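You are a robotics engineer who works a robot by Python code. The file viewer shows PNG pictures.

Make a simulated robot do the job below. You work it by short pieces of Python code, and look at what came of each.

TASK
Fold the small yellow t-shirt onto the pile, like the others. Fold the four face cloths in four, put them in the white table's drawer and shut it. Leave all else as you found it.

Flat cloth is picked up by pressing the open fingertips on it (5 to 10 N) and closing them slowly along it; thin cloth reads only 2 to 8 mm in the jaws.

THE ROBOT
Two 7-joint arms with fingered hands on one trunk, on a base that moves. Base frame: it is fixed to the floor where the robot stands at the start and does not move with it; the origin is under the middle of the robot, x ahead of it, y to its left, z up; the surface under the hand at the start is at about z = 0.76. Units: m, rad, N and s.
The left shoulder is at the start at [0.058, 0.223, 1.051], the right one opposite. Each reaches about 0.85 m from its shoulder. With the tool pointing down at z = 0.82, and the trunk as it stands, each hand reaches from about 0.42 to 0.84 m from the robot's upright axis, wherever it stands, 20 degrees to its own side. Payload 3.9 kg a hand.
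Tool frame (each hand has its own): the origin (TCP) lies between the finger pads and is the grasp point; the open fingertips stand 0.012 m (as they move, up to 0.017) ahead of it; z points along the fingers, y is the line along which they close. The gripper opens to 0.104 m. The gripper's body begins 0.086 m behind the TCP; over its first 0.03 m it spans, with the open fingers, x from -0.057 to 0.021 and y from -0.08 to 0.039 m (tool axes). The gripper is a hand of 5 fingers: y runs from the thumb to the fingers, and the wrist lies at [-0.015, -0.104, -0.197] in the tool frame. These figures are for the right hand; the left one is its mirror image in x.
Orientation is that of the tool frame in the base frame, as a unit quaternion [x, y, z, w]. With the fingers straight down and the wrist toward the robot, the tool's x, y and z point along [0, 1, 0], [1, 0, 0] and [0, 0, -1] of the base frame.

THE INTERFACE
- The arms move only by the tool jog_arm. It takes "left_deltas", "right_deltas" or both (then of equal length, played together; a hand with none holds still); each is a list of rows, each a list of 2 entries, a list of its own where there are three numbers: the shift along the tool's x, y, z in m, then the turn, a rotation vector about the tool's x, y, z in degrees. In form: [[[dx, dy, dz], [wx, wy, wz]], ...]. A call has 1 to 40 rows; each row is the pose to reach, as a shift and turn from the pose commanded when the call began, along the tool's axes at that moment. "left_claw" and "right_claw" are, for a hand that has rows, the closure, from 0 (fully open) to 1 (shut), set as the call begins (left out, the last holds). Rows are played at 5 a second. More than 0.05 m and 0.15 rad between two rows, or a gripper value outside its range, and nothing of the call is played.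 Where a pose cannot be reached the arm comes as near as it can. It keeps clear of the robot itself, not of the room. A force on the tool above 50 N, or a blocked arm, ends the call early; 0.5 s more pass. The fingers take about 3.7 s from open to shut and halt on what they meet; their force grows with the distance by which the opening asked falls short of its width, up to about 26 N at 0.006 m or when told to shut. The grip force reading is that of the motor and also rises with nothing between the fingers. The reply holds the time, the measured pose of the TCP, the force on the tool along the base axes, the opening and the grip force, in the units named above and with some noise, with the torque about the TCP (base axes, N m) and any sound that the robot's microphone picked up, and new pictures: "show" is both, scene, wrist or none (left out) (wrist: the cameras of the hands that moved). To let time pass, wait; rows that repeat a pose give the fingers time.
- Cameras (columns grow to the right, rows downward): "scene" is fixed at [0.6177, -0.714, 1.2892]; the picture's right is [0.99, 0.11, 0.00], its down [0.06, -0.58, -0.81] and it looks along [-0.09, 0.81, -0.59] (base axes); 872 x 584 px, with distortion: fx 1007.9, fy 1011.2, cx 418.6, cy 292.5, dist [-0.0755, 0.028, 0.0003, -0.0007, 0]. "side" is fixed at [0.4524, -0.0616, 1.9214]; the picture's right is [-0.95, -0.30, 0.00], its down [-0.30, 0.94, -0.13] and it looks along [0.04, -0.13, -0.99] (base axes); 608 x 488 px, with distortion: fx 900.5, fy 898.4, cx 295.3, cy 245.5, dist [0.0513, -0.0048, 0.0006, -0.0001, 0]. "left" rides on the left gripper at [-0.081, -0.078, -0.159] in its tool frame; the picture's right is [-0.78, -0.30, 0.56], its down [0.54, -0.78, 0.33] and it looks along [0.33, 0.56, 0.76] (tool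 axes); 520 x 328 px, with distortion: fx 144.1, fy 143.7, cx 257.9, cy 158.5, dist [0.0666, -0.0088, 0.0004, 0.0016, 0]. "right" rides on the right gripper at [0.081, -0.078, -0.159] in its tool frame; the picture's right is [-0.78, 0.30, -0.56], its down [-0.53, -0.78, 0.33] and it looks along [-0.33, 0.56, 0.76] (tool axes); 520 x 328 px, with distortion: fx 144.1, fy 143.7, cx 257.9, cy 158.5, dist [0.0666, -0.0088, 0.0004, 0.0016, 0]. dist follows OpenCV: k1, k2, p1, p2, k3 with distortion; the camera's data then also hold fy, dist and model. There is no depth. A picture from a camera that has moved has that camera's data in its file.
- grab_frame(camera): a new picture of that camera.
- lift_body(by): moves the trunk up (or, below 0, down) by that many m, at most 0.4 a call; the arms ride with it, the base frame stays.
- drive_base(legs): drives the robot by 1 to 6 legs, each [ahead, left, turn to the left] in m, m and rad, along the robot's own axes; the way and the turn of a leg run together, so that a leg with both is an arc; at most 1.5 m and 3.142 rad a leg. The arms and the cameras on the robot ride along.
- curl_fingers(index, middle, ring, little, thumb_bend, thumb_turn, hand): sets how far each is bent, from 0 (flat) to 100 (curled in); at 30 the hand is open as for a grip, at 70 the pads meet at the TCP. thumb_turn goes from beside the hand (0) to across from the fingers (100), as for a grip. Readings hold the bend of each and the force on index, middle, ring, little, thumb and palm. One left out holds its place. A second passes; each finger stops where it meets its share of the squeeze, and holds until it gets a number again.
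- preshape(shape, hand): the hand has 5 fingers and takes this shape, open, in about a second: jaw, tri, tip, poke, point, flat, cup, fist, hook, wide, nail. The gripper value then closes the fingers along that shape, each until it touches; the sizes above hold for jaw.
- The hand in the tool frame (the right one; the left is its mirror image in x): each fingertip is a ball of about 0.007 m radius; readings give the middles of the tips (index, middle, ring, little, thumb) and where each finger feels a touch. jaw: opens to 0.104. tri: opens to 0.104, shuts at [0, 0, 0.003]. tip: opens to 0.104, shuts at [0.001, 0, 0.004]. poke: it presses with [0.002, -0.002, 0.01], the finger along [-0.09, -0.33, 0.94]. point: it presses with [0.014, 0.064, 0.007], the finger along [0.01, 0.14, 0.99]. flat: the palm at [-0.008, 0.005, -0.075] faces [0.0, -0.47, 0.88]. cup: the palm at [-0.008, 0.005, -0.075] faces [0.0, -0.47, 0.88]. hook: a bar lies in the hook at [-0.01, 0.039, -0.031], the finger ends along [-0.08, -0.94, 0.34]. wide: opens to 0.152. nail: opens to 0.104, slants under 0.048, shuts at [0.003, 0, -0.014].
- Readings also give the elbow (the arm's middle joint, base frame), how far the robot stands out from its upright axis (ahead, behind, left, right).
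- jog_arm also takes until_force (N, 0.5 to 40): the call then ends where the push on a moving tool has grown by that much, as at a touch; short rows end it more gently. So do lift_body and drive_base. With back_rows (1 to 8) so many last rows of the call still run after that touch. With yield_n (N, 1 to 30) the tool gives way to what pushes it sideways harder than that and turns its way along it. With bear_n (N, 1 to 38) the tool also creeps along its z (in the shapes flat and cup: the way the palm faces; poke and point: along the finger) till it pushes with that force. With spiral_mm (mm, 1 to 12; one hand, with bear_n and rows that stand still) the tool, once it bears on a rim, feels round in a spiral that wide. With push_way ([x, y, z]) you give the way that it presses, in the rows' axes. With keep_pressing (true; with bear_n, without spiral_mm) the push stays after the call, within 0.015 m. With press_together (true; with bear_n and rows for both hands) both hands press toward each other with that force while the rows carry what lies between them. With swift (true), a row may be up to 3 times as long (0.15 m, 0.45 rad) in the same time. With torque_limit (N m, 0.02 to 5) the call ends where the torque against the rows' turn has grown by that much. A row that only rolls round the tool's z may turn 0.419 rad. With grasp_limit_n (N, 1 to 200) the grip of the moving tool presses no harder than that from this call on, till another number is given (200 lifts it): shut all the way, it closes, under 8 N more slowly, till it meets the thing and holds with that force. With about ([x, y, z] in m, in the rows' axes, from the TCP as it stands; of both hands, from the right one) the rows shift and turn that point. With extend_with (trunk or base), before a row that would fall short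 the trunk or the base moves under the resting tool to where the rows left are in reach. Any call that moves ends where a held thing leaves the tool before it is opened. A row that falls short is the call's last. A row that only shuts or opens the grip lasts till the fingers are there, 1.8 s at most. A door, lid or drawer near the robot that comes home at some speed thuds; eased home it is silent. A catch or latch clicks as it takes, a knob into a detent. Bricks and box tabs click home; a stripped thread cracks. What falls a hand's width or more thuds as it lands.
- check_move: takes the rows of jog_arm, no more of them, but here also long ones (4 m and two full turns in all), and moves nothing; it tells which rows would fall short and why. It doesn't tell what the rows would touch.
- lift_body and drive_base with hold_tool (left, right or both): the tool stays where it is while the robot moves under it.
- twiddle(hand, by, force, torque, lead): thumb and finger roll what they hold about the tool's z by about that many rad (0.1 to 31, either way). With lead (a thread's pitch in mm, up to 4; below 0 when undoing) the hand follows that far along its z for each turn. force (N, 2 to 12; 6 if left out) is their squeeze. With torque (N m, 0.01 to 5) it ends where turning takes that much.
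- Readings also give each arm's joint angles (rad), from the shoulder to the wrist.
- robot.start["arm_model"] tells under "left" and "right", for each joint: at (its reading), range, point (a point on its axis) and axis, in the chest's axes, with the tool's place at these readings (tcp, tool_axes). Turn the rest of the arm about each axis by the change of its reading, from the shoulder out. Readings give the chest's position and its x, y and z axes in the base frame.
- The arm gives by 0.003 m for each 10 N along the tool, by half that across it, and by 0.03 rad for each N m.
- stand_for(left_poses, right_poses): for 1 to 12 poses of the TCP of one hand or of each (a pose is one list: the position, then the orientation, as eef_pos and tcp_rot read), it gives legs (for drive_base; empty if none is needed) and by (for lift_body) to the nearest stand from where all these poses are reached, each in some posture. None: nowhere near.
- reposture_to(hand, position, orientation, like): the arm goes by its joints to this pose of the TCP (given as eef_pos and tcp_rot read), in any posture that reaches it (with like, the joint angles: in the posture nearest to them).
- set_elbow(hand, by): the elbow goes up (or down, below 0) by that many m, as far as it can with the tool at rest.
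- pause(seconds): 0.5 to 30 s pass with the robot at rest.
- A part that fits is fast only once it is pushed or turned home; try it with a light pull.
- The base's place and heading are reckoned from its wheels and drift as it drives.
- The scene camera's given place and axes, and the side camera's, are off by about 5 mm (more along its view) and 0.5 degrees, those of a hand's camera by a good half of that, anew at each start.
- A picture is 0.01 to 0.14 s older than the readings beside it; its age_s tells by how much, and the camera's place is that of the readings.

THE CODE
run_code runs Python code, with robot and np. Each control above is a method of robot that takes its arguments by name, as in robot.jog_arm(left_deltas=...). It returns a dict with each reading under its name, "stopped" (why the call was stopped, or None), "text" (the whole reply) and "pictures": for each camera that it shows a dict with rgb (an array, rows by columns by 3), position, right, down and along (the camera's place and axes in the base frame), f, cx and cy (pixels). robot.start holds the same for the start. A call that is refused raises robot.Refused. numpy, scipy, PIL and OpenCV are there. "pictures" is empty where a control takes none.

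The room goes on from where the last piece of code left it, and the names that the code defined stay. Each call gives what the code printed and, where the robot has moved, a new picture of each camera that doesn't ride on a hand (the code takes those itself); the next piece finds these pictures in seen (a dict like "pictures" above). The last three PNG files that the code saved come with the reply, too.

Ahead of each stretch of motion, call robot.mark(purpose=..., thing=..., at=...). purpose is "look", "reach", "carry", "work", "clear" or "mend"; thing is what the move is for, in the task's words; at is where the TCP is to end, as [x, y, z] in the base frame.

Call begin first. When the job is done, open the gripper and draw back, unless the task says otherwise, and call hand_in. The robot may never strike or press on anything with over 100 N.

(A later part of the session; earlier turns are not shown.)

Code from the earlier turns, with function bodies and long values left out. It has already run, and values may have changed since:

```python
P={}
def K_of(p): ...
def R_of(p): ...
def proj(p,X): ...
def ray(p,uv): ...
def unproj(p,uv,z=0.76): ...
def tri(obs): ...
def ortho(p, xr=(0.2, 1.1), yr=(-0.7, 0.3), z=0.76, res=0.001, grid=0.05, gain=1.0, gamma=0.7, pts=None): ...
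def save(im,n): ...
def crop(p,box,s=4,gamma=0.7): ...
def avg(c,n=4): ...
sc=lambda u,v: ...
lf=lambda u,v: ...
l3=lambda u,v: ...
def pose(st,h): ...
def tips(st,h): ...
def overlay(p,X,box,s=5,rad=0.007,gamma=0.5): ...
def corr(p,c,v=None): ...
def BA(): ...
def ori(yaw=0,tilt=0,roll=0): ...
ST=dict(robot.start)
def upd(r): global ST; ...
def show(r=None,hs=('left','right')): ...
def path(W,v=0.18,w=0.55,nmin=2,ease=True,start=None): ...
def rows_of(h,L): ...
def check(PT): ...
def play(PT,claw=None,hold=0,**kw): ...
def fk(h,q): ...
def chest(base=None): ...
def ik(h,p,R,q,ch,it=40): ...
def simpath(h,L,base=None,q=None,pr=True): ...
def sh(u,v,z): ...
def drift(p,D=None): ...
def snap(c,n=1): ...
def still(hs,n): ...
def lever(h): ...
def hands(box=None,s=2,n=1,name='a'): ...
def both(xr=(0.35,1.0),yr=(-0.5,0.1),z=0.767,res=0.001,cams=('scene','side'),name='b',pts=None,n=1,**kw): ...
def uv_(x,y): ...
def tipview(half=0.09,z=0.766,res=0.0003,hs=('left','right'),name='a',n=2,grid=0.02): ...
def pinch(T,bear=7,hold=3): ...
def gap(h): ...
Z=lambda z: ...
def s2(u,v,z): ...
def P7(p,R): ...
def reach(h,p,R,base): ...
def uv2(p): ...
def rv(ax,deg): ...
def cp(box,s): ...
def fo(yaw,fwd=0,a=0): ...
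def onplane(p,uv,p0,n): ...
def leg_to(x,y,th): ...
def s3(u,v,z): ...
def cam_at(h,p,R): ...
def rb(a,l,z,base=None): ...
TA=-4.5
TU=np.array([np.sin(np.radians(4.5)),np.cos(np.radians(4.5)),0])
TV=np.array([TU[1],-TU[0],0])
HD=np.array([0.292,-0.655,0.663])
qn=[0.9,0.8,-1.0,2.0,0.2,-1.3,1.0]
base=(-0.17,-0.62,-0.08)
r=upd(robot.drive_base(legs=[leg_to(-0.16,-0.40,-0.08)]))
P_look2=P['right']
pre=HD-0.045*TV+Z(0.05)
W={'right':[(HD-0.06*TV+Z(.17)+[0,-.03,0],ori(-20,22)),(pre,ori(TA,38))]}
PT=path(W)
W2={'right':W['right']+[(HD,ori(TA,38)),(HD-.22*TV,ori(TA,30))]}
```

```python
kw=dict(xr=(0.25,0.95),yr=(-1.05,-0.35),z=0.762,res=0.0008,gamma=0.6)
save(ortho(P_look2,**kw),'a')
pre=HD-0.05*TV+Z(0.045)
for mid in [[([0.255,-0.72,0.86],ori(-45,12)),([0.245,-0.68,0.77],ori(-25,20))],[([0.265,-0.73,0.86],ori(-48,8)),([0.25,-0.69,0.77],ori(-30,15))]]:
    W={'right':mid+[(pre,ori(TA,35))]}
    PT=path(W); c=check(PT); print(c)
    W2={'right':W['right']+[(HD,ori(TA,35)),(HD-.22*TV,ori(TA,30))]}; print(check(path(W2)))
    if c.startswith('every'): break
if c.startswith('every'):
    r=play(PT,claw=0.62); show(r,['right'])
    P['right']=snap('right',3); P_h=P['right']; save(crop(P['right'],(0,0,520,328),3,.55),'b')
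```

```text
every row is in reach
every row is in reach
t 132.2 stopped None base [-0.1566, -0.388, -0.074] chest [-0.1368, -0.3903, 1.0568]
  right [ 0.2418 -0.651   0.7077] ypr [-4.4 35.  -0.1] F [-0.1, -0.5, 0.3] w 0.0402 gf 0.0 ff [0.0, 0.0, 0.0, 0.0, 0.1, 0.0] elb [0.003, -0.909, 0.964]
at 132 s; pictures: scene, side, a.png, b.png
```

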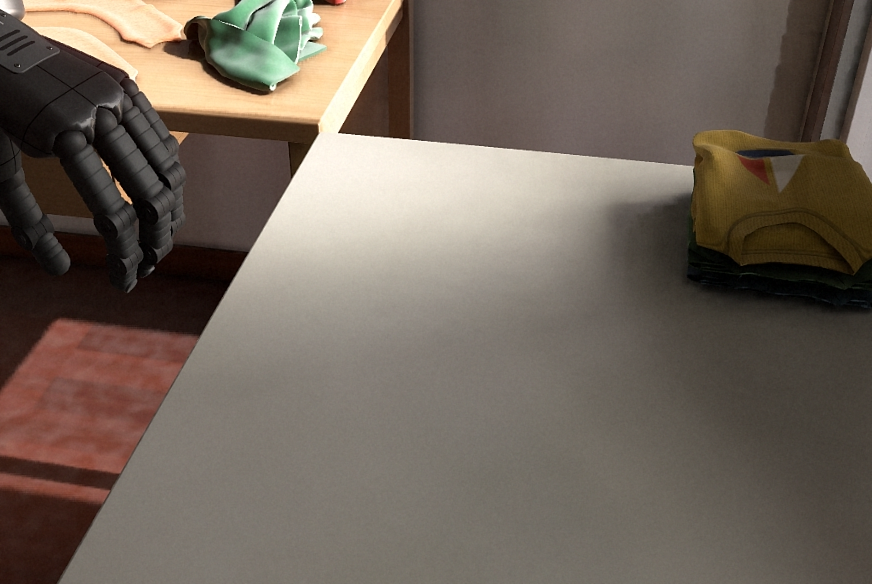

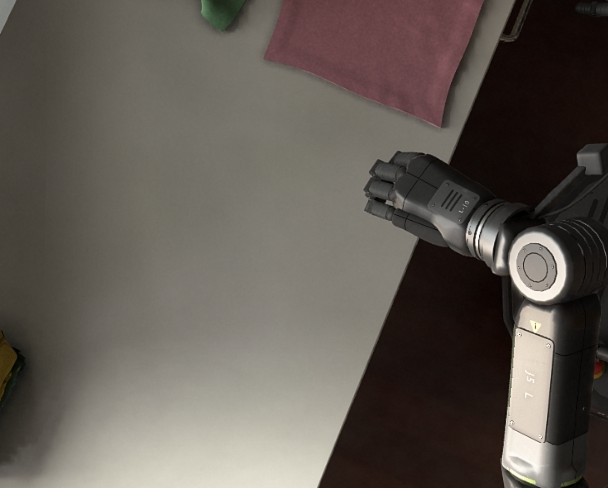

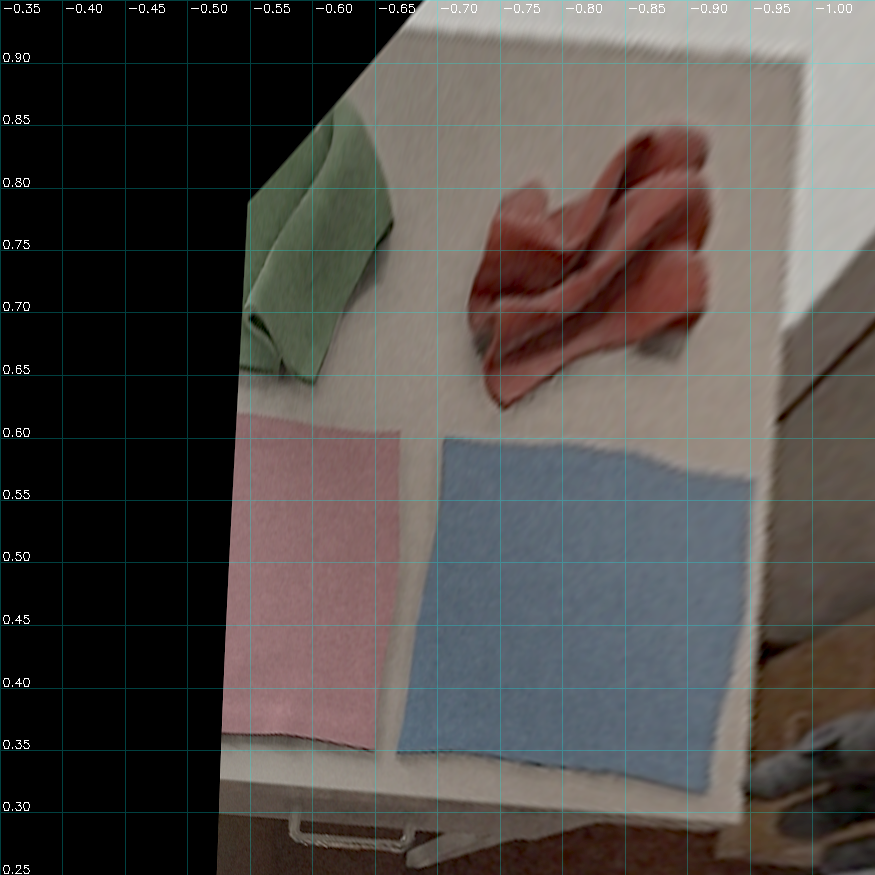

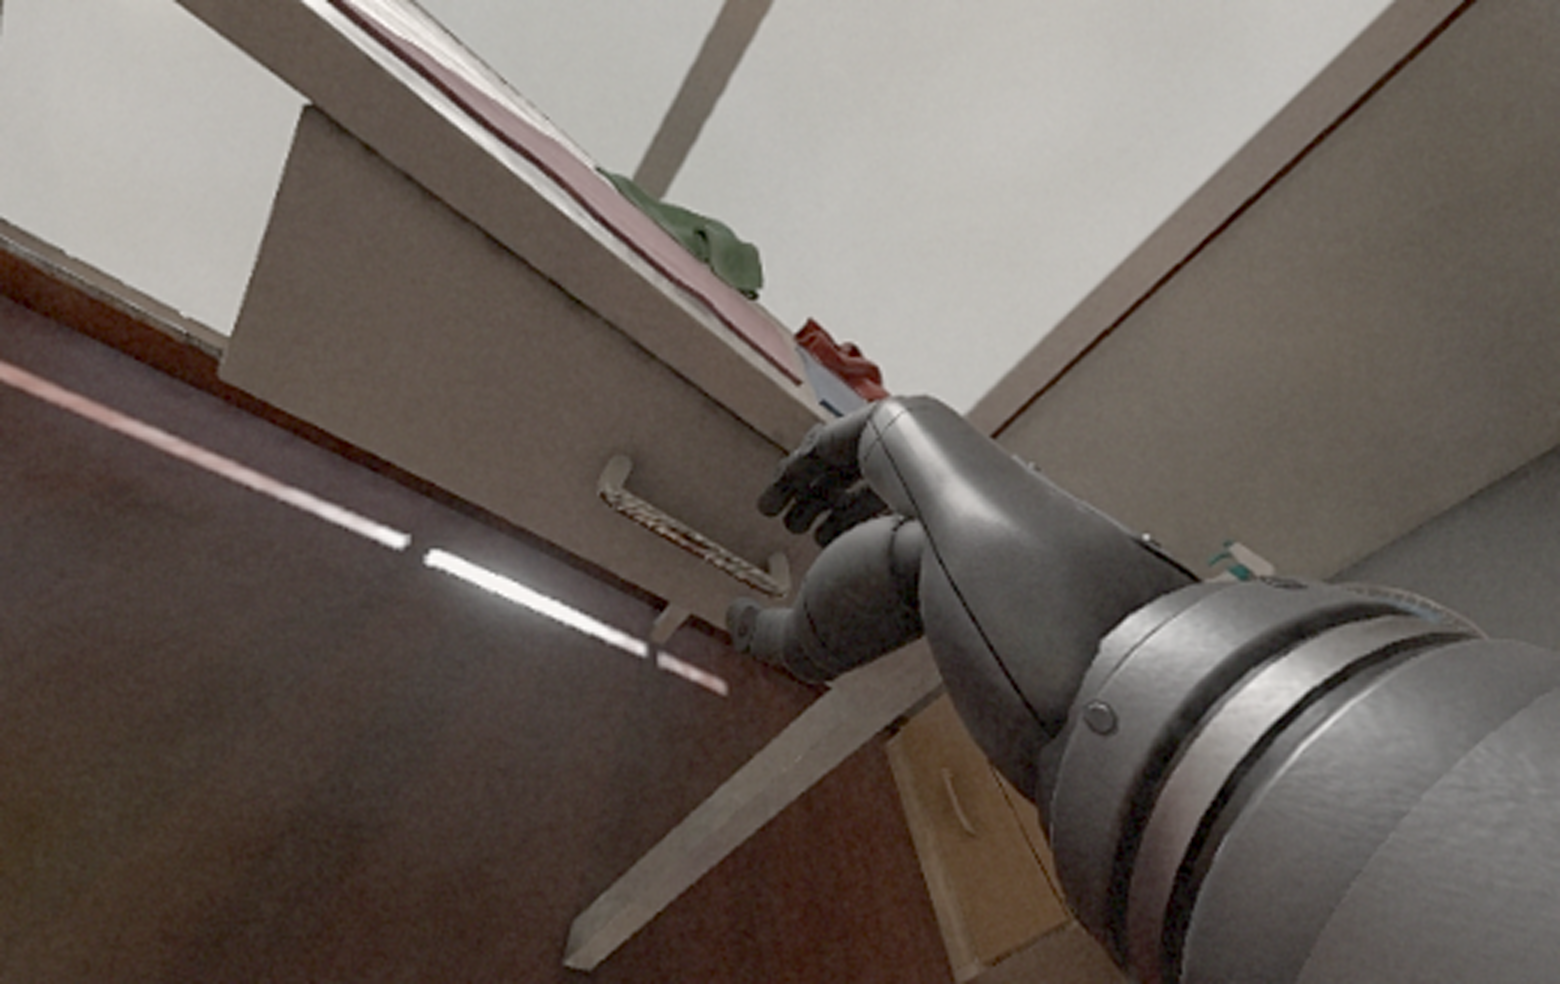

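```python
o={}
for nm,u1,u2 in [('bar L',(278,736),(607,492)),('bar R',(509,659),(778,589)),('root L',(275,688),(622,464)),('root R',(513,634),(778,560))]:
    X,e=tri([(P_look2,l3(*u1)),(P_h,l3(*u2))]); o[nm]=X; print(nm,X.round(4),e)
fp=(o['root L']+o['root R'])/2
print('front corners',onplane(P_h,[l3(304,105),l3(218,377),l3(825,688),l3(785,452)],fp,TV).round(3))
print('table edge',unproj(P_look2,[l3(0,718),l3(400,628),l3(768,535)],0.76).round(3))
HD=(o['bar L']+o['bar R'])/2; print(HD,np.degrees(np.arctan2(*(o['bar L']-o['bar R'])[:2])))
```

```text
bar L [ 0.3031 -0.5867  0.6593] [array([ 0.4, -0.1]), array([-0.2, -0.2])]
bar R [ 0.2905 -0.7023  0.6626] [array([0., 0.]), array([-0., -0.])]
root L [ 0.3305 -0.5884  0.6636] [array([-0.1,  0. ]), array([0., 0.])]
root R [ 0.3087 -0.7045  0.6696] [array([-1.9, -0. ]), array([1.7, 1.1])]
front corners [[ 0.337 -0.422  0.729]
 [ 0.337 -0.422  0.598]
 [ 0.307 -0.812  0.592]
 [ 0.319 -0.658  0.73 ]]
table edge [[ 0.329 -0.525  0.76 ]
 [ 0.315 -0.632  0.76 ]
 [ 0.29  -0.938  0.76 ]]
[ 0.29678003 -0.6445082   0.66095764] 6.237128198055846
at 132 s; pictures: none, as the robot has not moved
```

```python
HD=np.array([0.296,-0.6445,0.662]); Rg=ori(TA,48)
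tg=HD+0.013*TU+Rg.apply([0,-0.002,0.003])
robot.mark(purpose='reach',thing="white table's drawer",at=list(tg))
PT=path({'right':[(tg+Rg.apply([0,0,-0.025]),Rg)]},v=0.1); print(check(PT))
r=play(PT,claw=0.76); show(r,['right'])
P['right']=snap('right',3)
barpts=np.array([HD+s*TU for s in np.linspace(-.05,.05,6)])
save(overlay(P['right'],np.vstack([barpts,tips(ST,'right')]),(170,120,320,240),8,rad=0.0055),'a')
print(check(path({'right':[(tg,Rg),(tg-.1*TV,ori(TA,42)),(tg-.23*TV,ori(TA,32))]})))
```

```text
every row is in reach
t 133.7 stopped None base [-0.1566, -0.388, -0.074] chest [-0.1367, -0.3901, 1.0568]
  right [ 0.2795 -0.6291  0.6757] ypr [-4.2 48.2 -0.2] F [-0.4, -0.6, 0.3] w 0.0244 gf 0.0 ff [0.0, 0.1, 0.0, 0.0, 0.1, 0.0] elb [0.037, -0.87, 0.911]
every row is in reach
at 134 s; pictures: scene, side, a.png
```

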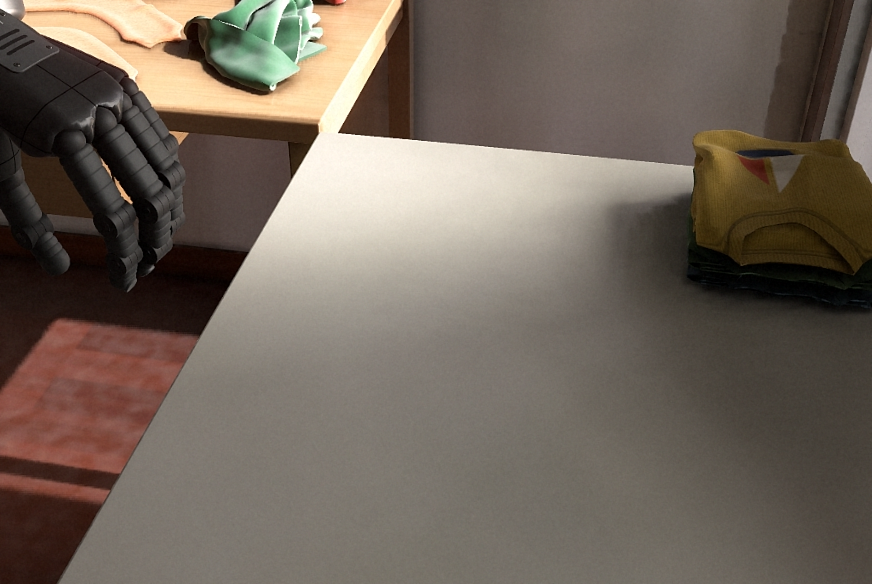

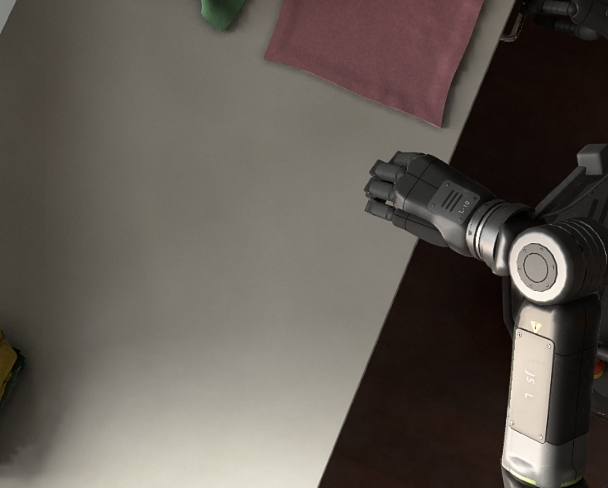

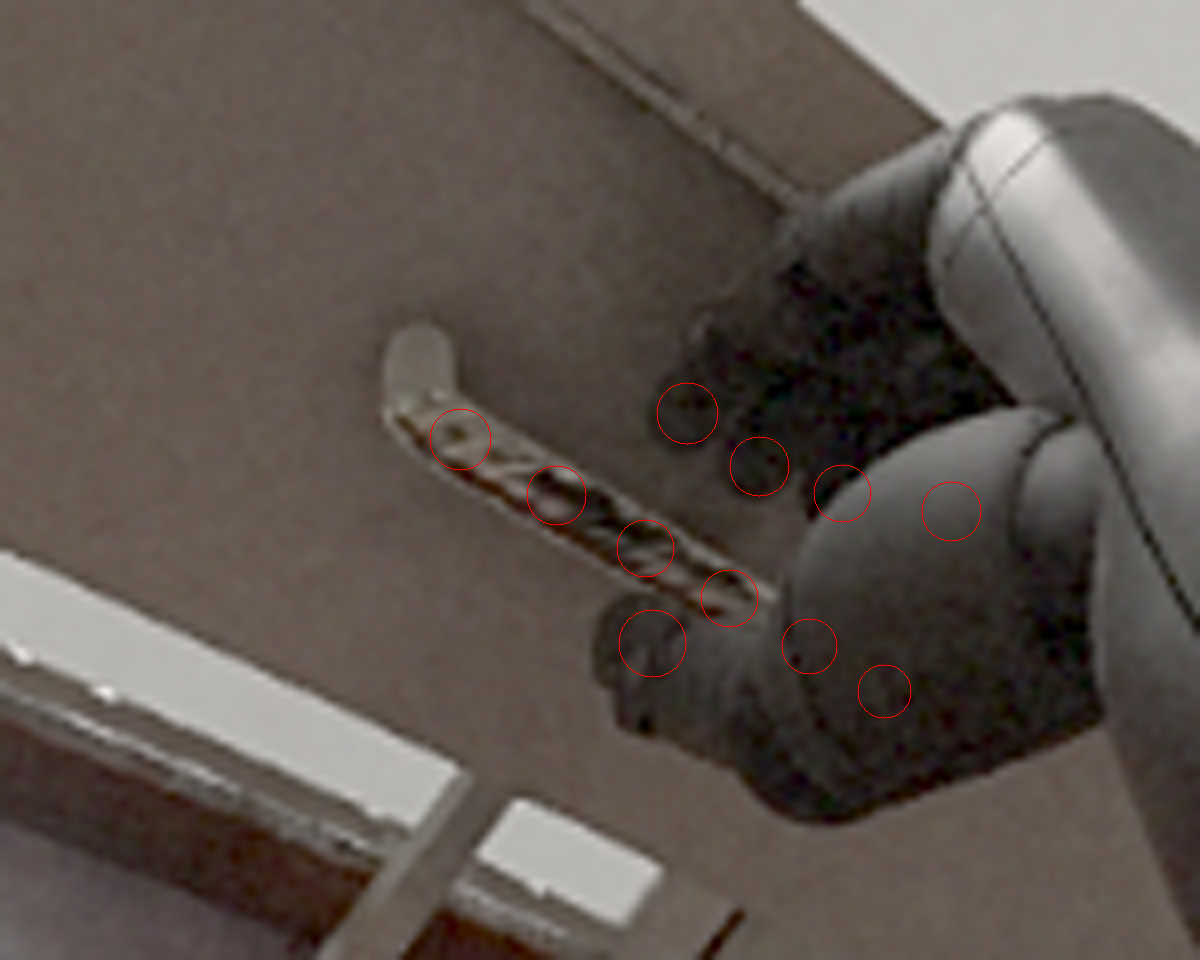

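```python
r=play(path({'right':[(tg,Rg)]},v=0.04),until_force=4); show(r,['right'])
r=upd(robot.jog_arm(**still(['right'],5),right_claw=1.0)); show(r,['right']); print(ST['right_fingertips'])
if ST['right_grip_width']>0.003 or max(ST['right_finger forces'])>2:
    robot.mark(purpose='work',thing="white table's drawer",at=list(tg-.22*TV))
    p0=pose(ST,'right')[0]
    r=play(path({'right':[(p0-0.05*TV,ori(TA,46))]},v=0.04)); show(r,['right'])
P['right']=snap('right',2); save(crop(P['right'],(0,0,520,328),2,.55),'b')
```

```text
t 135.3 stopped None base [-0.1566, -0.388, -0.074] chest [-0.1362, -0.3901, 1.0559]
  right [ 0.2977 -0.6323  0.6588] ypr [-4.8 48.1  0. ] F [-0.4, -0.4, 0.2] w 0.0244 gf 0.1 ff [0.1, 0.0, 0.0, 0.1, 0.0, 0.0] elb [0.047, -0.861, 0.906]
t 137.7 stopped None base [-0.1566, -0.388, -0.074] chest [-0.1352, -0.3901, 1.0559]
  right [ 0.2994 -0.6323  0.6561] ypr [-3.6 47.5 -1. ] F [5.1, 0.2, 0.3] w 0.0 gf 26.2 ff [16.5, 5.9, 2.1, 8.9, 26.3, 0.0] elb [0.047, -0.862, 0.906]
[[0.0015, 0.0038, 0.0031], [-0.0105, 0.0025, 0.0032], [-0.0289, 0.0065, -0.0015], [-0.0443, 0.0103, -0.0113], [0.0002, -0.0059, 0.0021]]
t 139.9 stopped None base [-0.1566, -0.388, -0.074] chest [-0.1348, -0.3903, 1.0559]
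  right [ 0.2514 -0.629   0.6558] ypr [-4.1 46.4 -0.7] F [9.0, -1.1, -0.2] w 0.0 gf 26.1 ff [11.6, 4.4, 2.0, 12.3, 24.1, 0.0] elb [0.031, -0.868, 0.9]
at 140 s; pictures: scene, side, b.png
```

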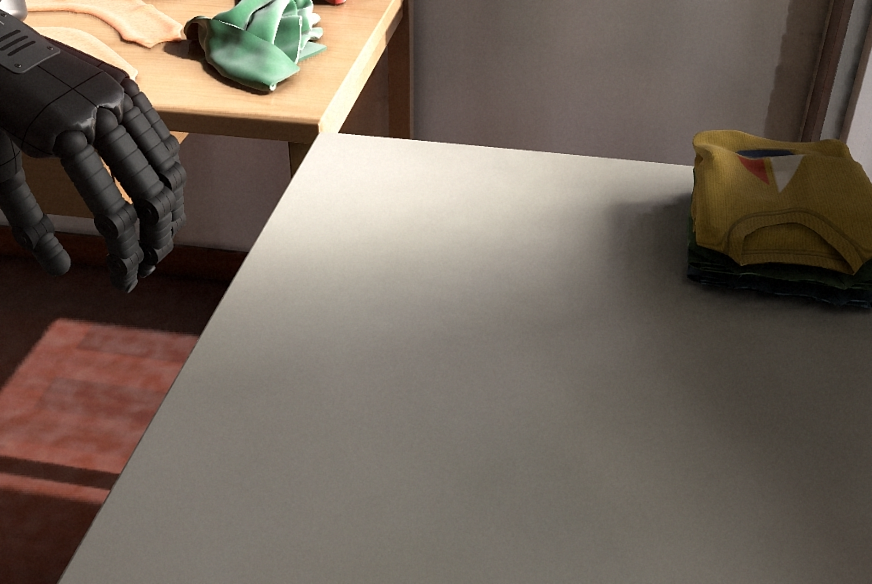

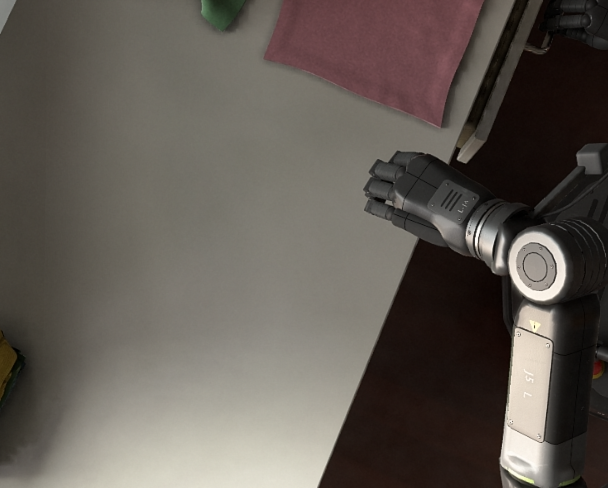

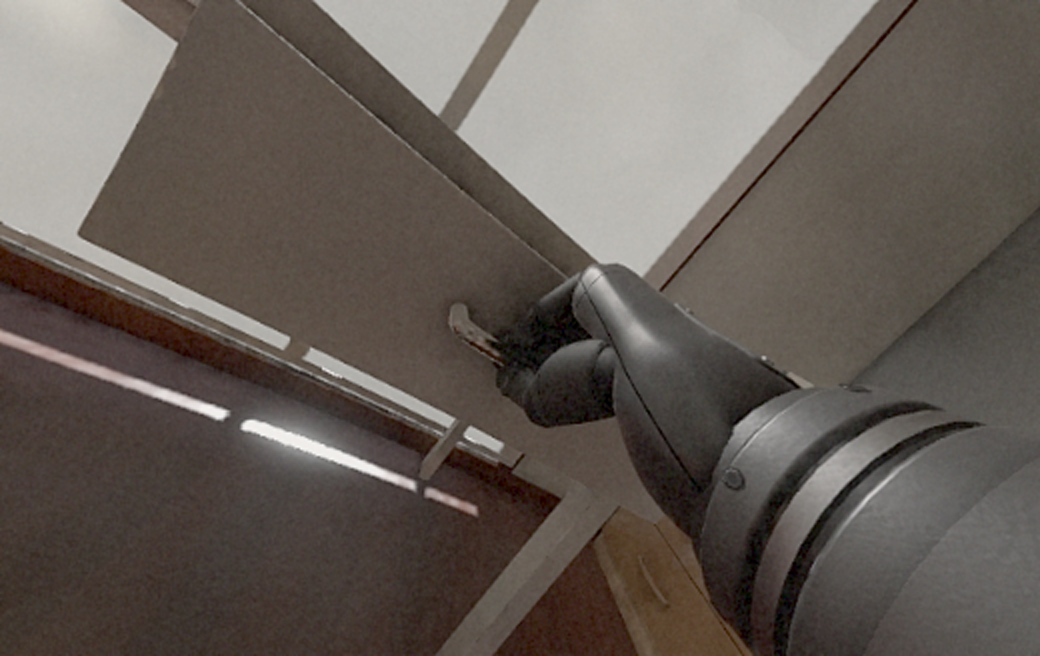

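```python
bo=np.array([0,0.002,-0.011])
pb=pose(ST,'right')[0]+pose(ST,'right')[1].apply(bo)
def atbar(d,t): R=ori(TA,t); return (pb-d*TV-R.apply(bo),R)
for t in (40,34,28):
    PT=path({'right':[atbar(.1,(46+t)/2),atbar(.205,t)]},v=0.08); c=check(PT); print(t,c)
    if c.startswith('every'): break
if c.startswith('every'):
    r=play(PT); show(r,['right'])
P['right']=snap('right',2); save(crop(P['right'],(0,0,520,328),2,.55),'b')
```

```text
40 every row is in reach
t 143.3 stopped None base [-0.1566, -0.388, -0.074] chest [-0.1362, -0.3903, 1.0565]
  right [ 0.0464 -0.6115  0.6553] ypr [-4.8 40.   0.4] F [9.1, -0.6, -0.8] w 0.0 gf 26.1 ff [10.4, 3.1, 1.8, 12.1, 23.7, 0.1] elb [-0.105, -0.883, 0.86]
at 143 s; pictures: scene, side, b.png
```

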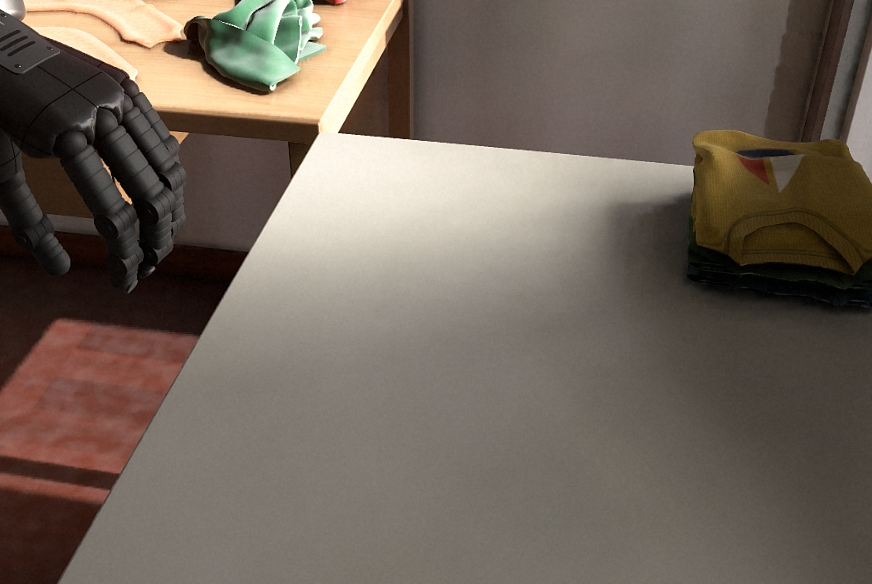

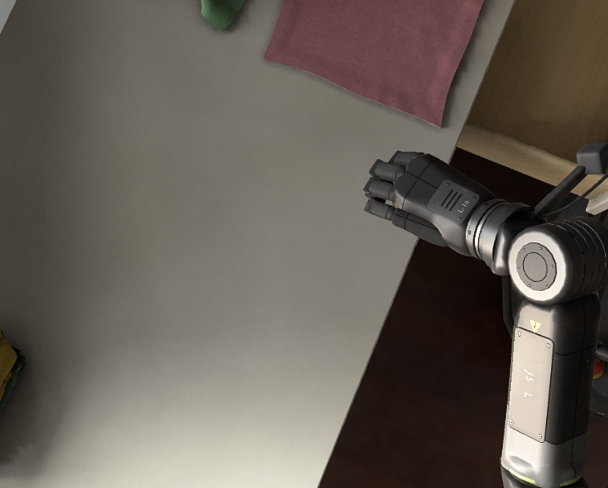

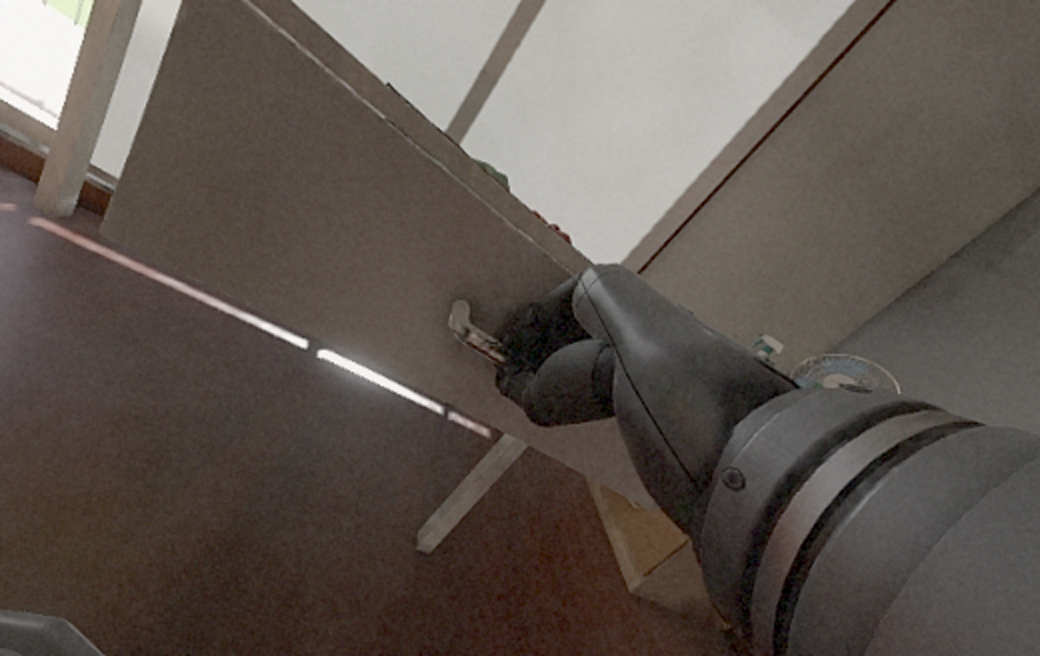

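```python
robot.mark(purpose='clear',thing="white table's drawer",at=list(rb(.46,-.25,.88)))
p0,Rc=pose(ST,'right')
r=play(path({'right':[(p0+0.002*TV,Rc)]},nmin=5,ease=False),claw=0.74); show(r,['right'])
p0,Rc=pose(ST,'right')
for lat in (-.32,-.37):
    W={'right':[(p0+Rc.apply([0,0,-.035]),Rc),(rb(.175,lat+.04,.735),ori(TA-5,35)),(rb(.23,lat,.785),ori(TA-8,25)),(rb(.36,lat+.02,.83),ori(TA-5,10)),(rb(.50,-.16,.88),ori(TA,5))]}
    PT=path(W); c=check(PT); print(lat,c)
    if c.startswith('every'): break
```

```text
t 146.7 stopped None base [-0.1566, -0.388, -0.074] chest [-0.1377, -0.3901, 1.0566]
  right [ 0.0439 -0.6111  0.6582] ypr [-6.1 39.7  1.8] F [-0.4, -0.4, 0.1] w 0.0268 gf 0.0 ff [0.1, 0.2, 0.1, 0.1, 0.0, 0.0] elb [-0.107, -0.883, 0.861]
-0.32 right hand would fall short: row 5, 6, 7, 8, 9, 10, 11, 12, 13, 14, 15, 16, 17, 18 (row 5: joint 4 at its end (1 is at the shoulder); short by 0.017 m and 0.035 rad; another posture of the arm reaches the last pose; with extend_with the robot looks for a place from which the rows are in reach)
-0.37 right hand would fall short: row 7, 8, 9, 10, 11, 12, 13, 14, 15, 16, 17, 18, 19, 20 (row 7: joint 4 at its end (1 is at the shoulder); short by 0.022 m and 0.052 rad; another posture of the arm reaches the last pose; with extend_with the robot looks for a place from which the rows are in reach)
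at 147 s; pictures: scene, side
```

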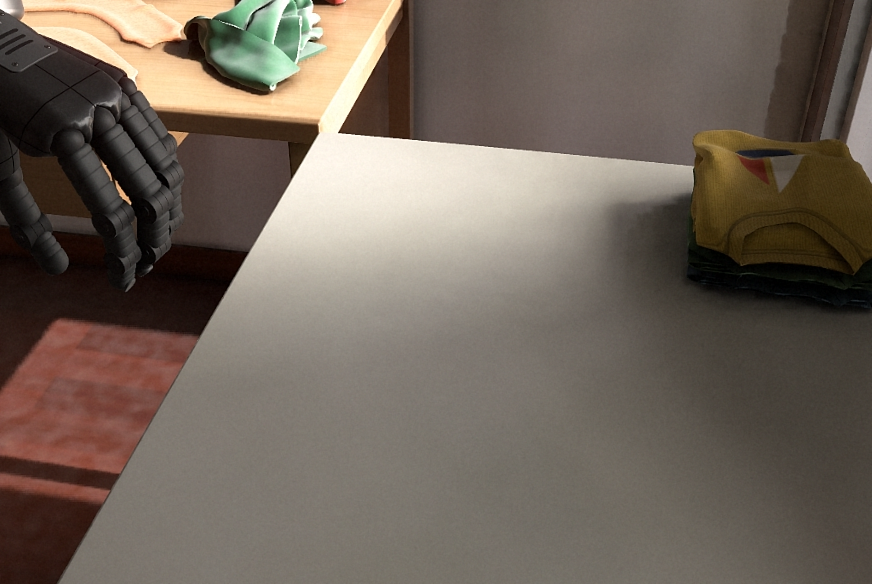

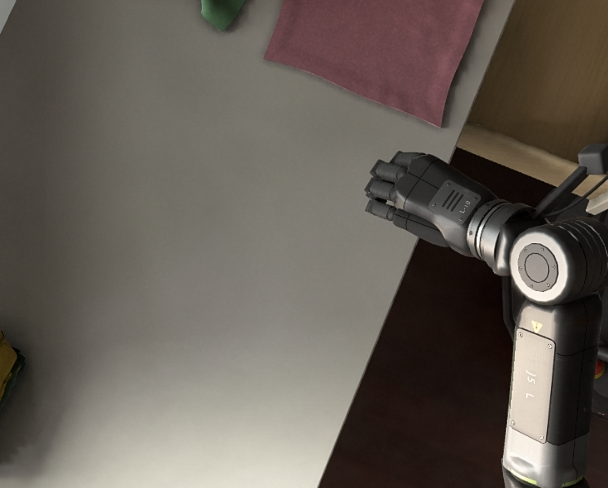

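```python
ok=False
for lat,yw in [(-.33,30),(-.36,40),(-.42,35),(-.46,30)]:
    W={'right':[(p0+Rc.apply([0,0,-.033]),Rc),(rb(.165,lat+.04,.722),ori(TA+yw*.7,36)),(rb(.215,lat,.775),ori(TA+yw,28)),(rb(.36,lat+.04,.81),ori(TA+yw*.8,12)),(rb(.52,-.17,.86),ori(TA+5,3))]}
    PT=path(W); c=check(PT); print(lat,yw,c)
    if c.startswith('every'): ok=True; break
if ok:
    r=play(PT,claw=0.62); show(r,['right'])
    robot.mark(purpose='reach',thing='pink face cloth',at=[0.48,-0.65,0.773])
    r=upd(robot.drive_base(legs=[leg_to(-0.157,-0.63,-0.079)])); show(r)
    hands(n=2)
    kw=dict(xr=(0.0,0.95),yr=(-1.05,-0.3),z=0.762,res=0.001,gamma=0.6)
    save(np.hstack([ortho(P['left'],**kw),ortho(P['right'],**kw)]),'b')
```

```text
-0.33 30 right hand would fall short: row 10, 11, 12, 13, 14, 15, 16, 17, 18, 19 (row 10: joint 4 at its end (1 is at the shoulder); short by 0.024 m and 0.052 rad; another posture of the arm reaches the last pose; with extend_with the robot looks for a place from which the rows are in reach)
-0.36 40 right hand would fall short: row 12, 13, 14 (row 12: joint 2, 7 at its end (1 is at the shoulder); short by 0.013 m and 0.017 rad; another posture of the arm reaches the last pose; with extend_with the robot looks for a place from which the rows are in reach)
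-0.42 35 right hand would fall short: row 11, 12, 13, 14, 15, 16, 17, 18, 19, 20 (row 11: joint 2, 7 at its end (1 is at the shoulder); short by 0.019 m and 0.035 rad; another posture of the arm reaches the last pose; with extend_with the robot looks for a place from which the rows are in reach)
-0.46 30 right hand would fall short: row 11, 12, 13, 14, 15, 16, 17, 18, 19, 20, 21, 22, 23, 24 (row 11: joint 1, 6, 7 at its end (1 is at the shoulder); short by 0.012 m and 0.017 rad; another posture of the arm reaches the last pose; with extend_with the robot looks for a place from which the rows are in reach)
at 147 s; pictures: scene, side
```

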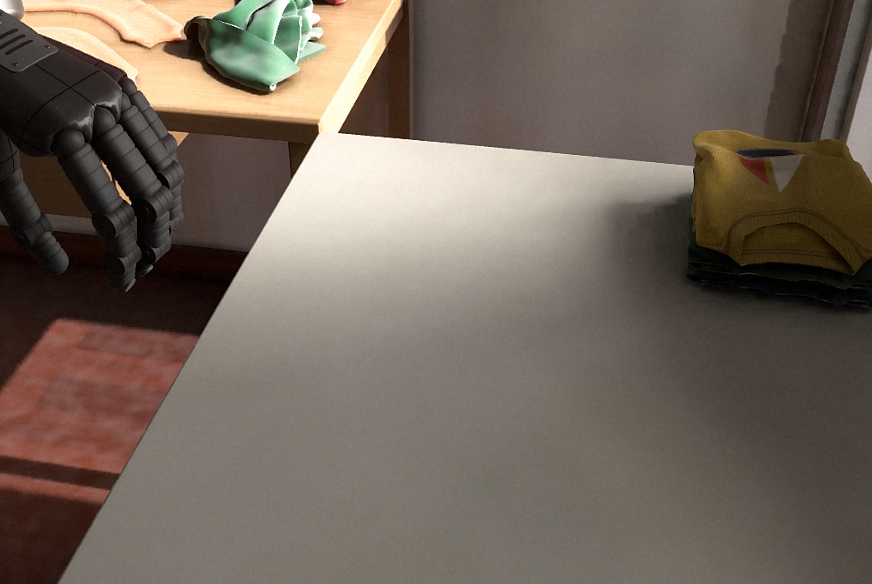

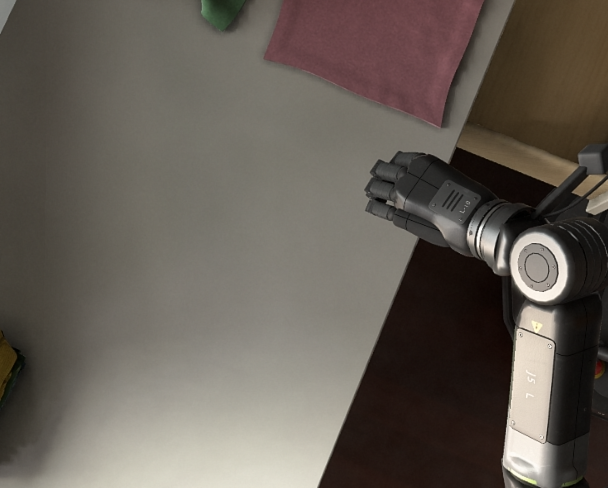

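```python
ok=False
for lat,yw,t in [(-.30,25,45),(-.33,30,45),(-.35,25,42),(-.33,40,42),(-.30,40,45),(-.28,50,40)]:
    W={'right':[(p0+Rc.apply([0,0,-.033]),Rc),(rb(.168,lat+.04,.722),ori(TA+yw*.7,t)),(rb(.215,lat,.772),ori(TA+yw,t)),(rb(.33,lat+.01,.775),ori(TA+yw,t-3)),(rb(.43,lat+.05,.79),ori(TA+yw*.7,25)),(rb(.54,-.17,.85),ori(TA+3,5))]}
    PT=path(W); c=check(PT); print(lat,yw,c[:160])
    if c.startswith('every'): ok=True; break
if ok:
    r=play(PT,claw=0.62); show(r,['right'])
    robot.mark(purpose='reach',thing='pink face cloth',at=[0.48,-0.65,0.773])
    r=upd(robot.drive_base(legs=[leg_to(-0.157,-0.63,-0.079)])); show(r)
    hands(n=2)
    kw=dict(xr=(0.0,0.95),yr=(-1.05,-0.3),z=0.762,res=0.001,gamma=0.6)
    save(np.hstack([ortho(P['left'],**kw),ortho(P['right'],**kw)]),'b')
```

```text
-0.3 25 every row is in reach
t 151.2 stopped None base [-0.1566, -0.388, -0.074] chest [-0.1362, -0.39, 1.057]
  right [ 0.3697 -0.596   0.851 ] ypr [-1.4  5.3 -0. ] F [-0.1, 0.2, 0.5] w 0.0372 gf 0.1 ff [0.1, 0.0, 0.0, 0.0, 0.0, 0.0] elb [0.089, -0.858, 0.969]
t 153.4 stopped None base [-0.1629, -0.6272, -0.084] chest [-0.1374, -0.6309, 1.057]
  left [ 0.3858 -0.5068  0.9694] ypr [-18.2  10.    0.1] F [0.5, 0.1, -0.1] w 0.0384 gf 0.1 ff [0.0, 0.0, 0.1, 0.0, 0.0, 0.0] elb [0.16, -0.191, 1.023]
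  right [ 0.3667 -0.8411  0.8503] ypr [-1.8  5.1 -0. ] F [0.1, -0.1, 0.4] w 0.0372 gf 0.1 ff [0.0, 0.0, 0.0, 0.0, 0.1, 0.0] elb [0.084, -1.1, 0.969]
at 153 s; pictures: scene, side, a.png, b.png
```

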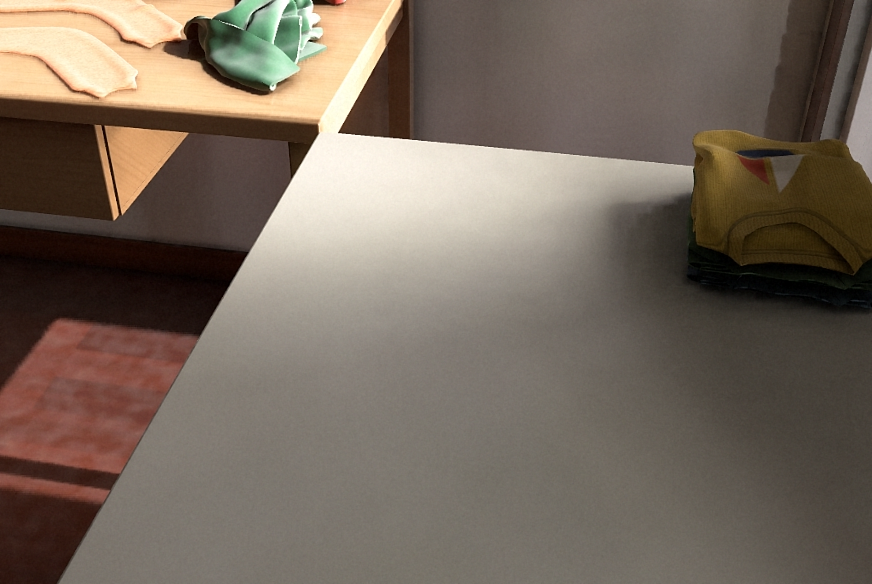

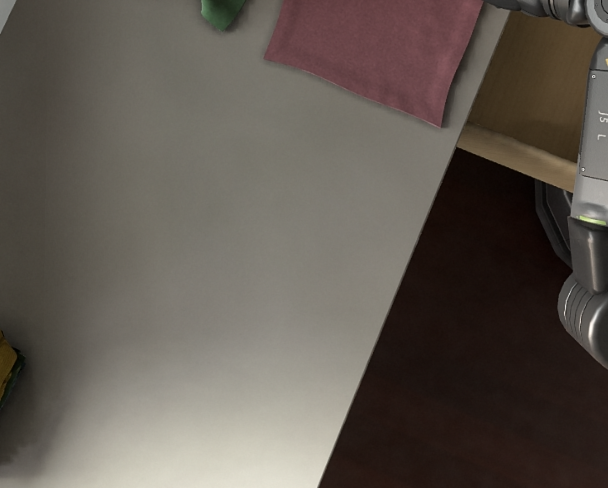

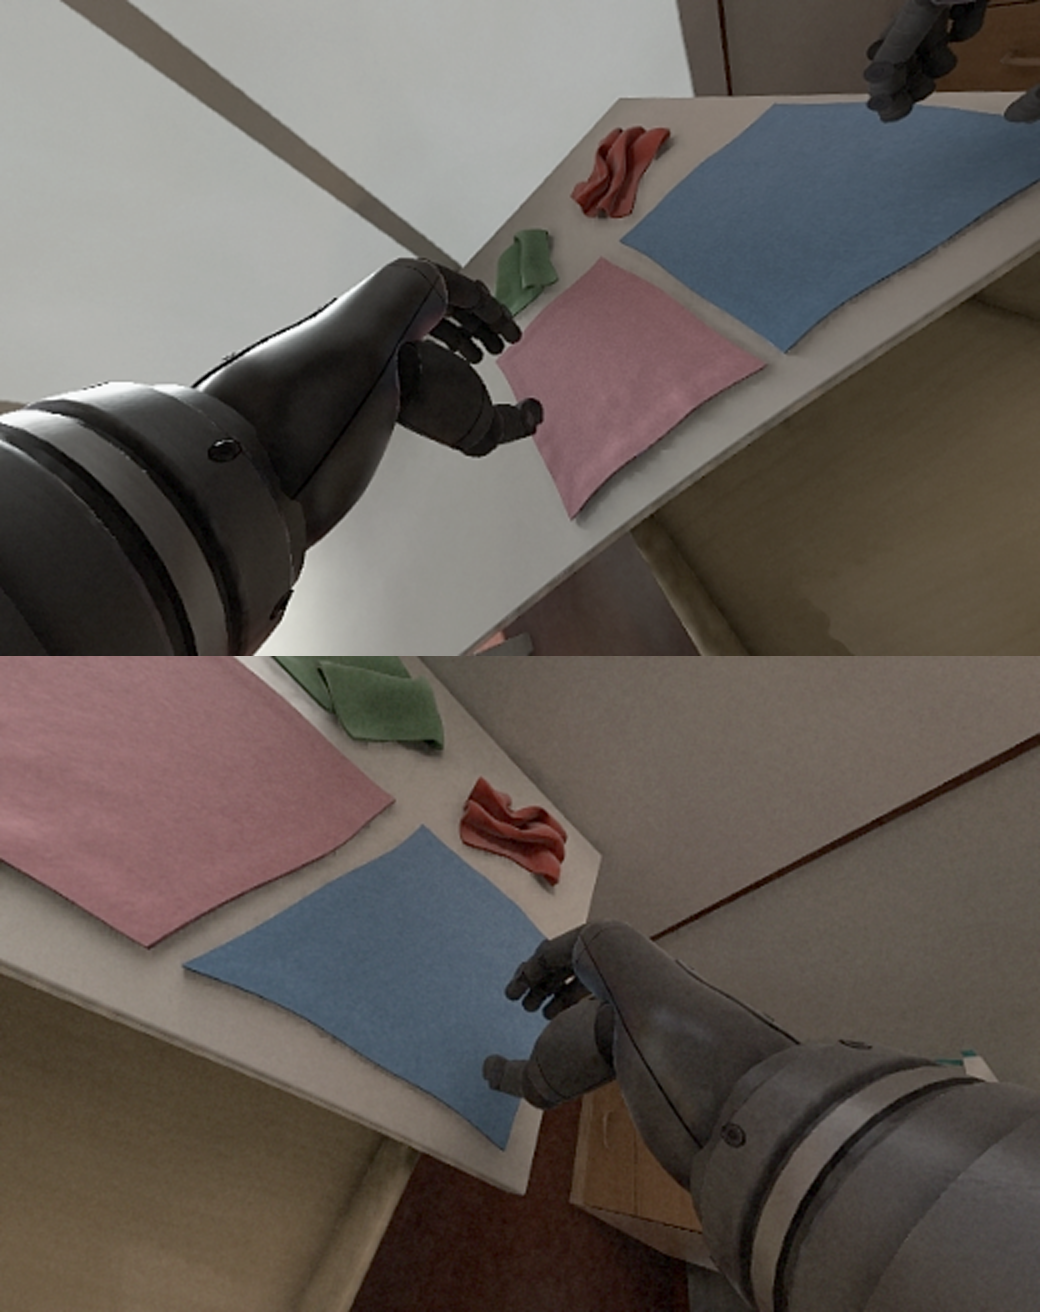

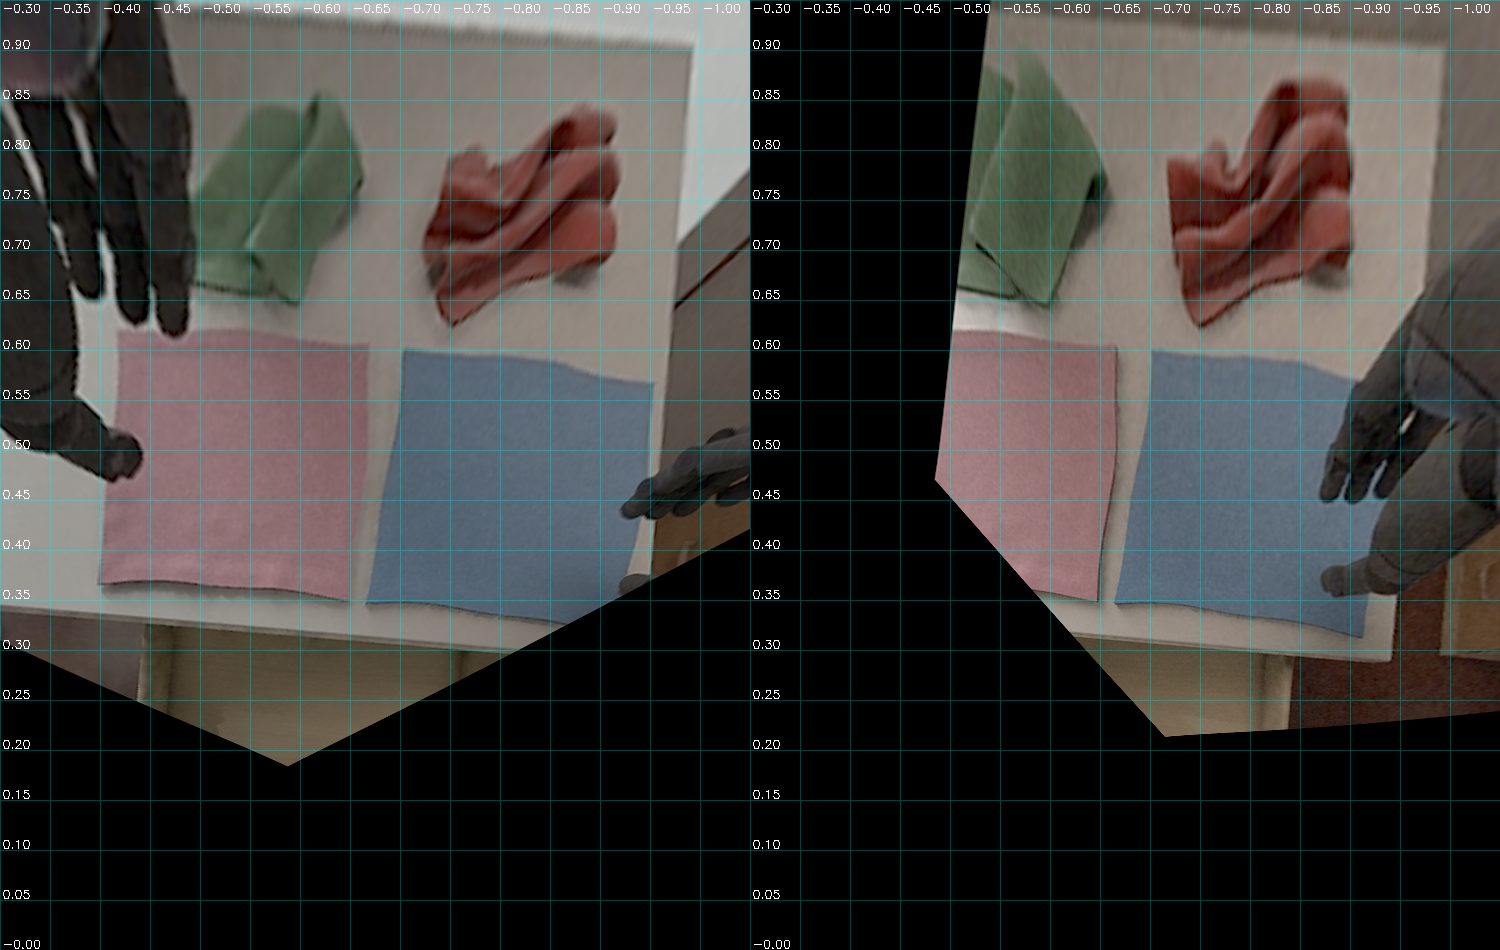

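```python
DRIFT=np.array([0.002,0.010,0.0])
P_l0,P_r0=P['left'],P['right']
def unit(v): v=np.array(v,float); return v/np.linalg.norm(v)
def midline(NL,FL,FR,NR,ins=0.018):
    NL,FL,FR,NR=[np.r_[np.array(c,float)[:2],0] for c in(NL,FL,FR,NR)]
    L=(NL+FL)/2; R=(NR+FR)/2; u=unit(L-R); v=np.array([u[1],-u[0],0]); yaw=np.degrees(np.arctan2(v[1],v[0]))
    return L-ins*u,R+ins*u,u,v,yaw
mL,mR,mu,mv,my=midline((0.367,-0.398),(0.620,-0.418),(0.604,-0.668),(0.349,-0.653))
print(mL,mR,my)
TOE=4
W={'left':[(mL-.03*mv+Z(.85),ori(my-TOE-3,2)),(mL+Z(.79),ori(my-TOE,-.6))],'right':[(mR-.03*mv-.04*mu+Z(.835),ori(my+TOE,2)),(mR+Z(.79),ori(my+TOE,-.6))]}
PT=path(W); print(check(PT))
W2={h:W[h]+[(m+Z(.773),ori(y,0)),(m+.06*mv+Z(.9),ori(y,20)),(m-.115*mv+Z(.78),ori(y,28))] for h,m,y in[('left',mL,my-TOE),('right',mR,my+TOE)]}
print(check(path(W2)))
robot.mark(purpose='reach',thing='pink face cloth',at=list(mL+Z(.773)))
r=play(PT,claw=0.66); show(r)
tipview(half=0.15,res=0.0004,z=0.762,grid=0.02)
```

```text
[ 0.49229086 -0.42595934  0.        ] [ 0.47770914 -0.64254066  0.        ] -3.851724835122444
every row is in reach
every row is in reach
t 156.5 stopped None base [-0.1629, -0.6273, -0.084] chest [-0.1366, -0.629, 1.0575]
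  left [ 0.493  -0.4258  0.7902] ypr [-8.1 -0.7  0.1] F [0.6, 0.1, -0.2] w 0.0362 gf 0.1 ff [0.0, 0.0, 0.0, 0.1, 0.0, 0.0] elb [0.158, -0.206, 0.963]
  right [ 0.4781 -0.6427  0.7904] ypr [-0.  -0.7 -0.1] F [0.1, 0.2, 0.3] w 0.0352 gf 0.0 ff [0.0, 0.1, 0.0, 0.0, 0.0, 0.0] elb [0.191, -0.898, 0.954]
at 157 s; pictures: scene, side, a.png
```

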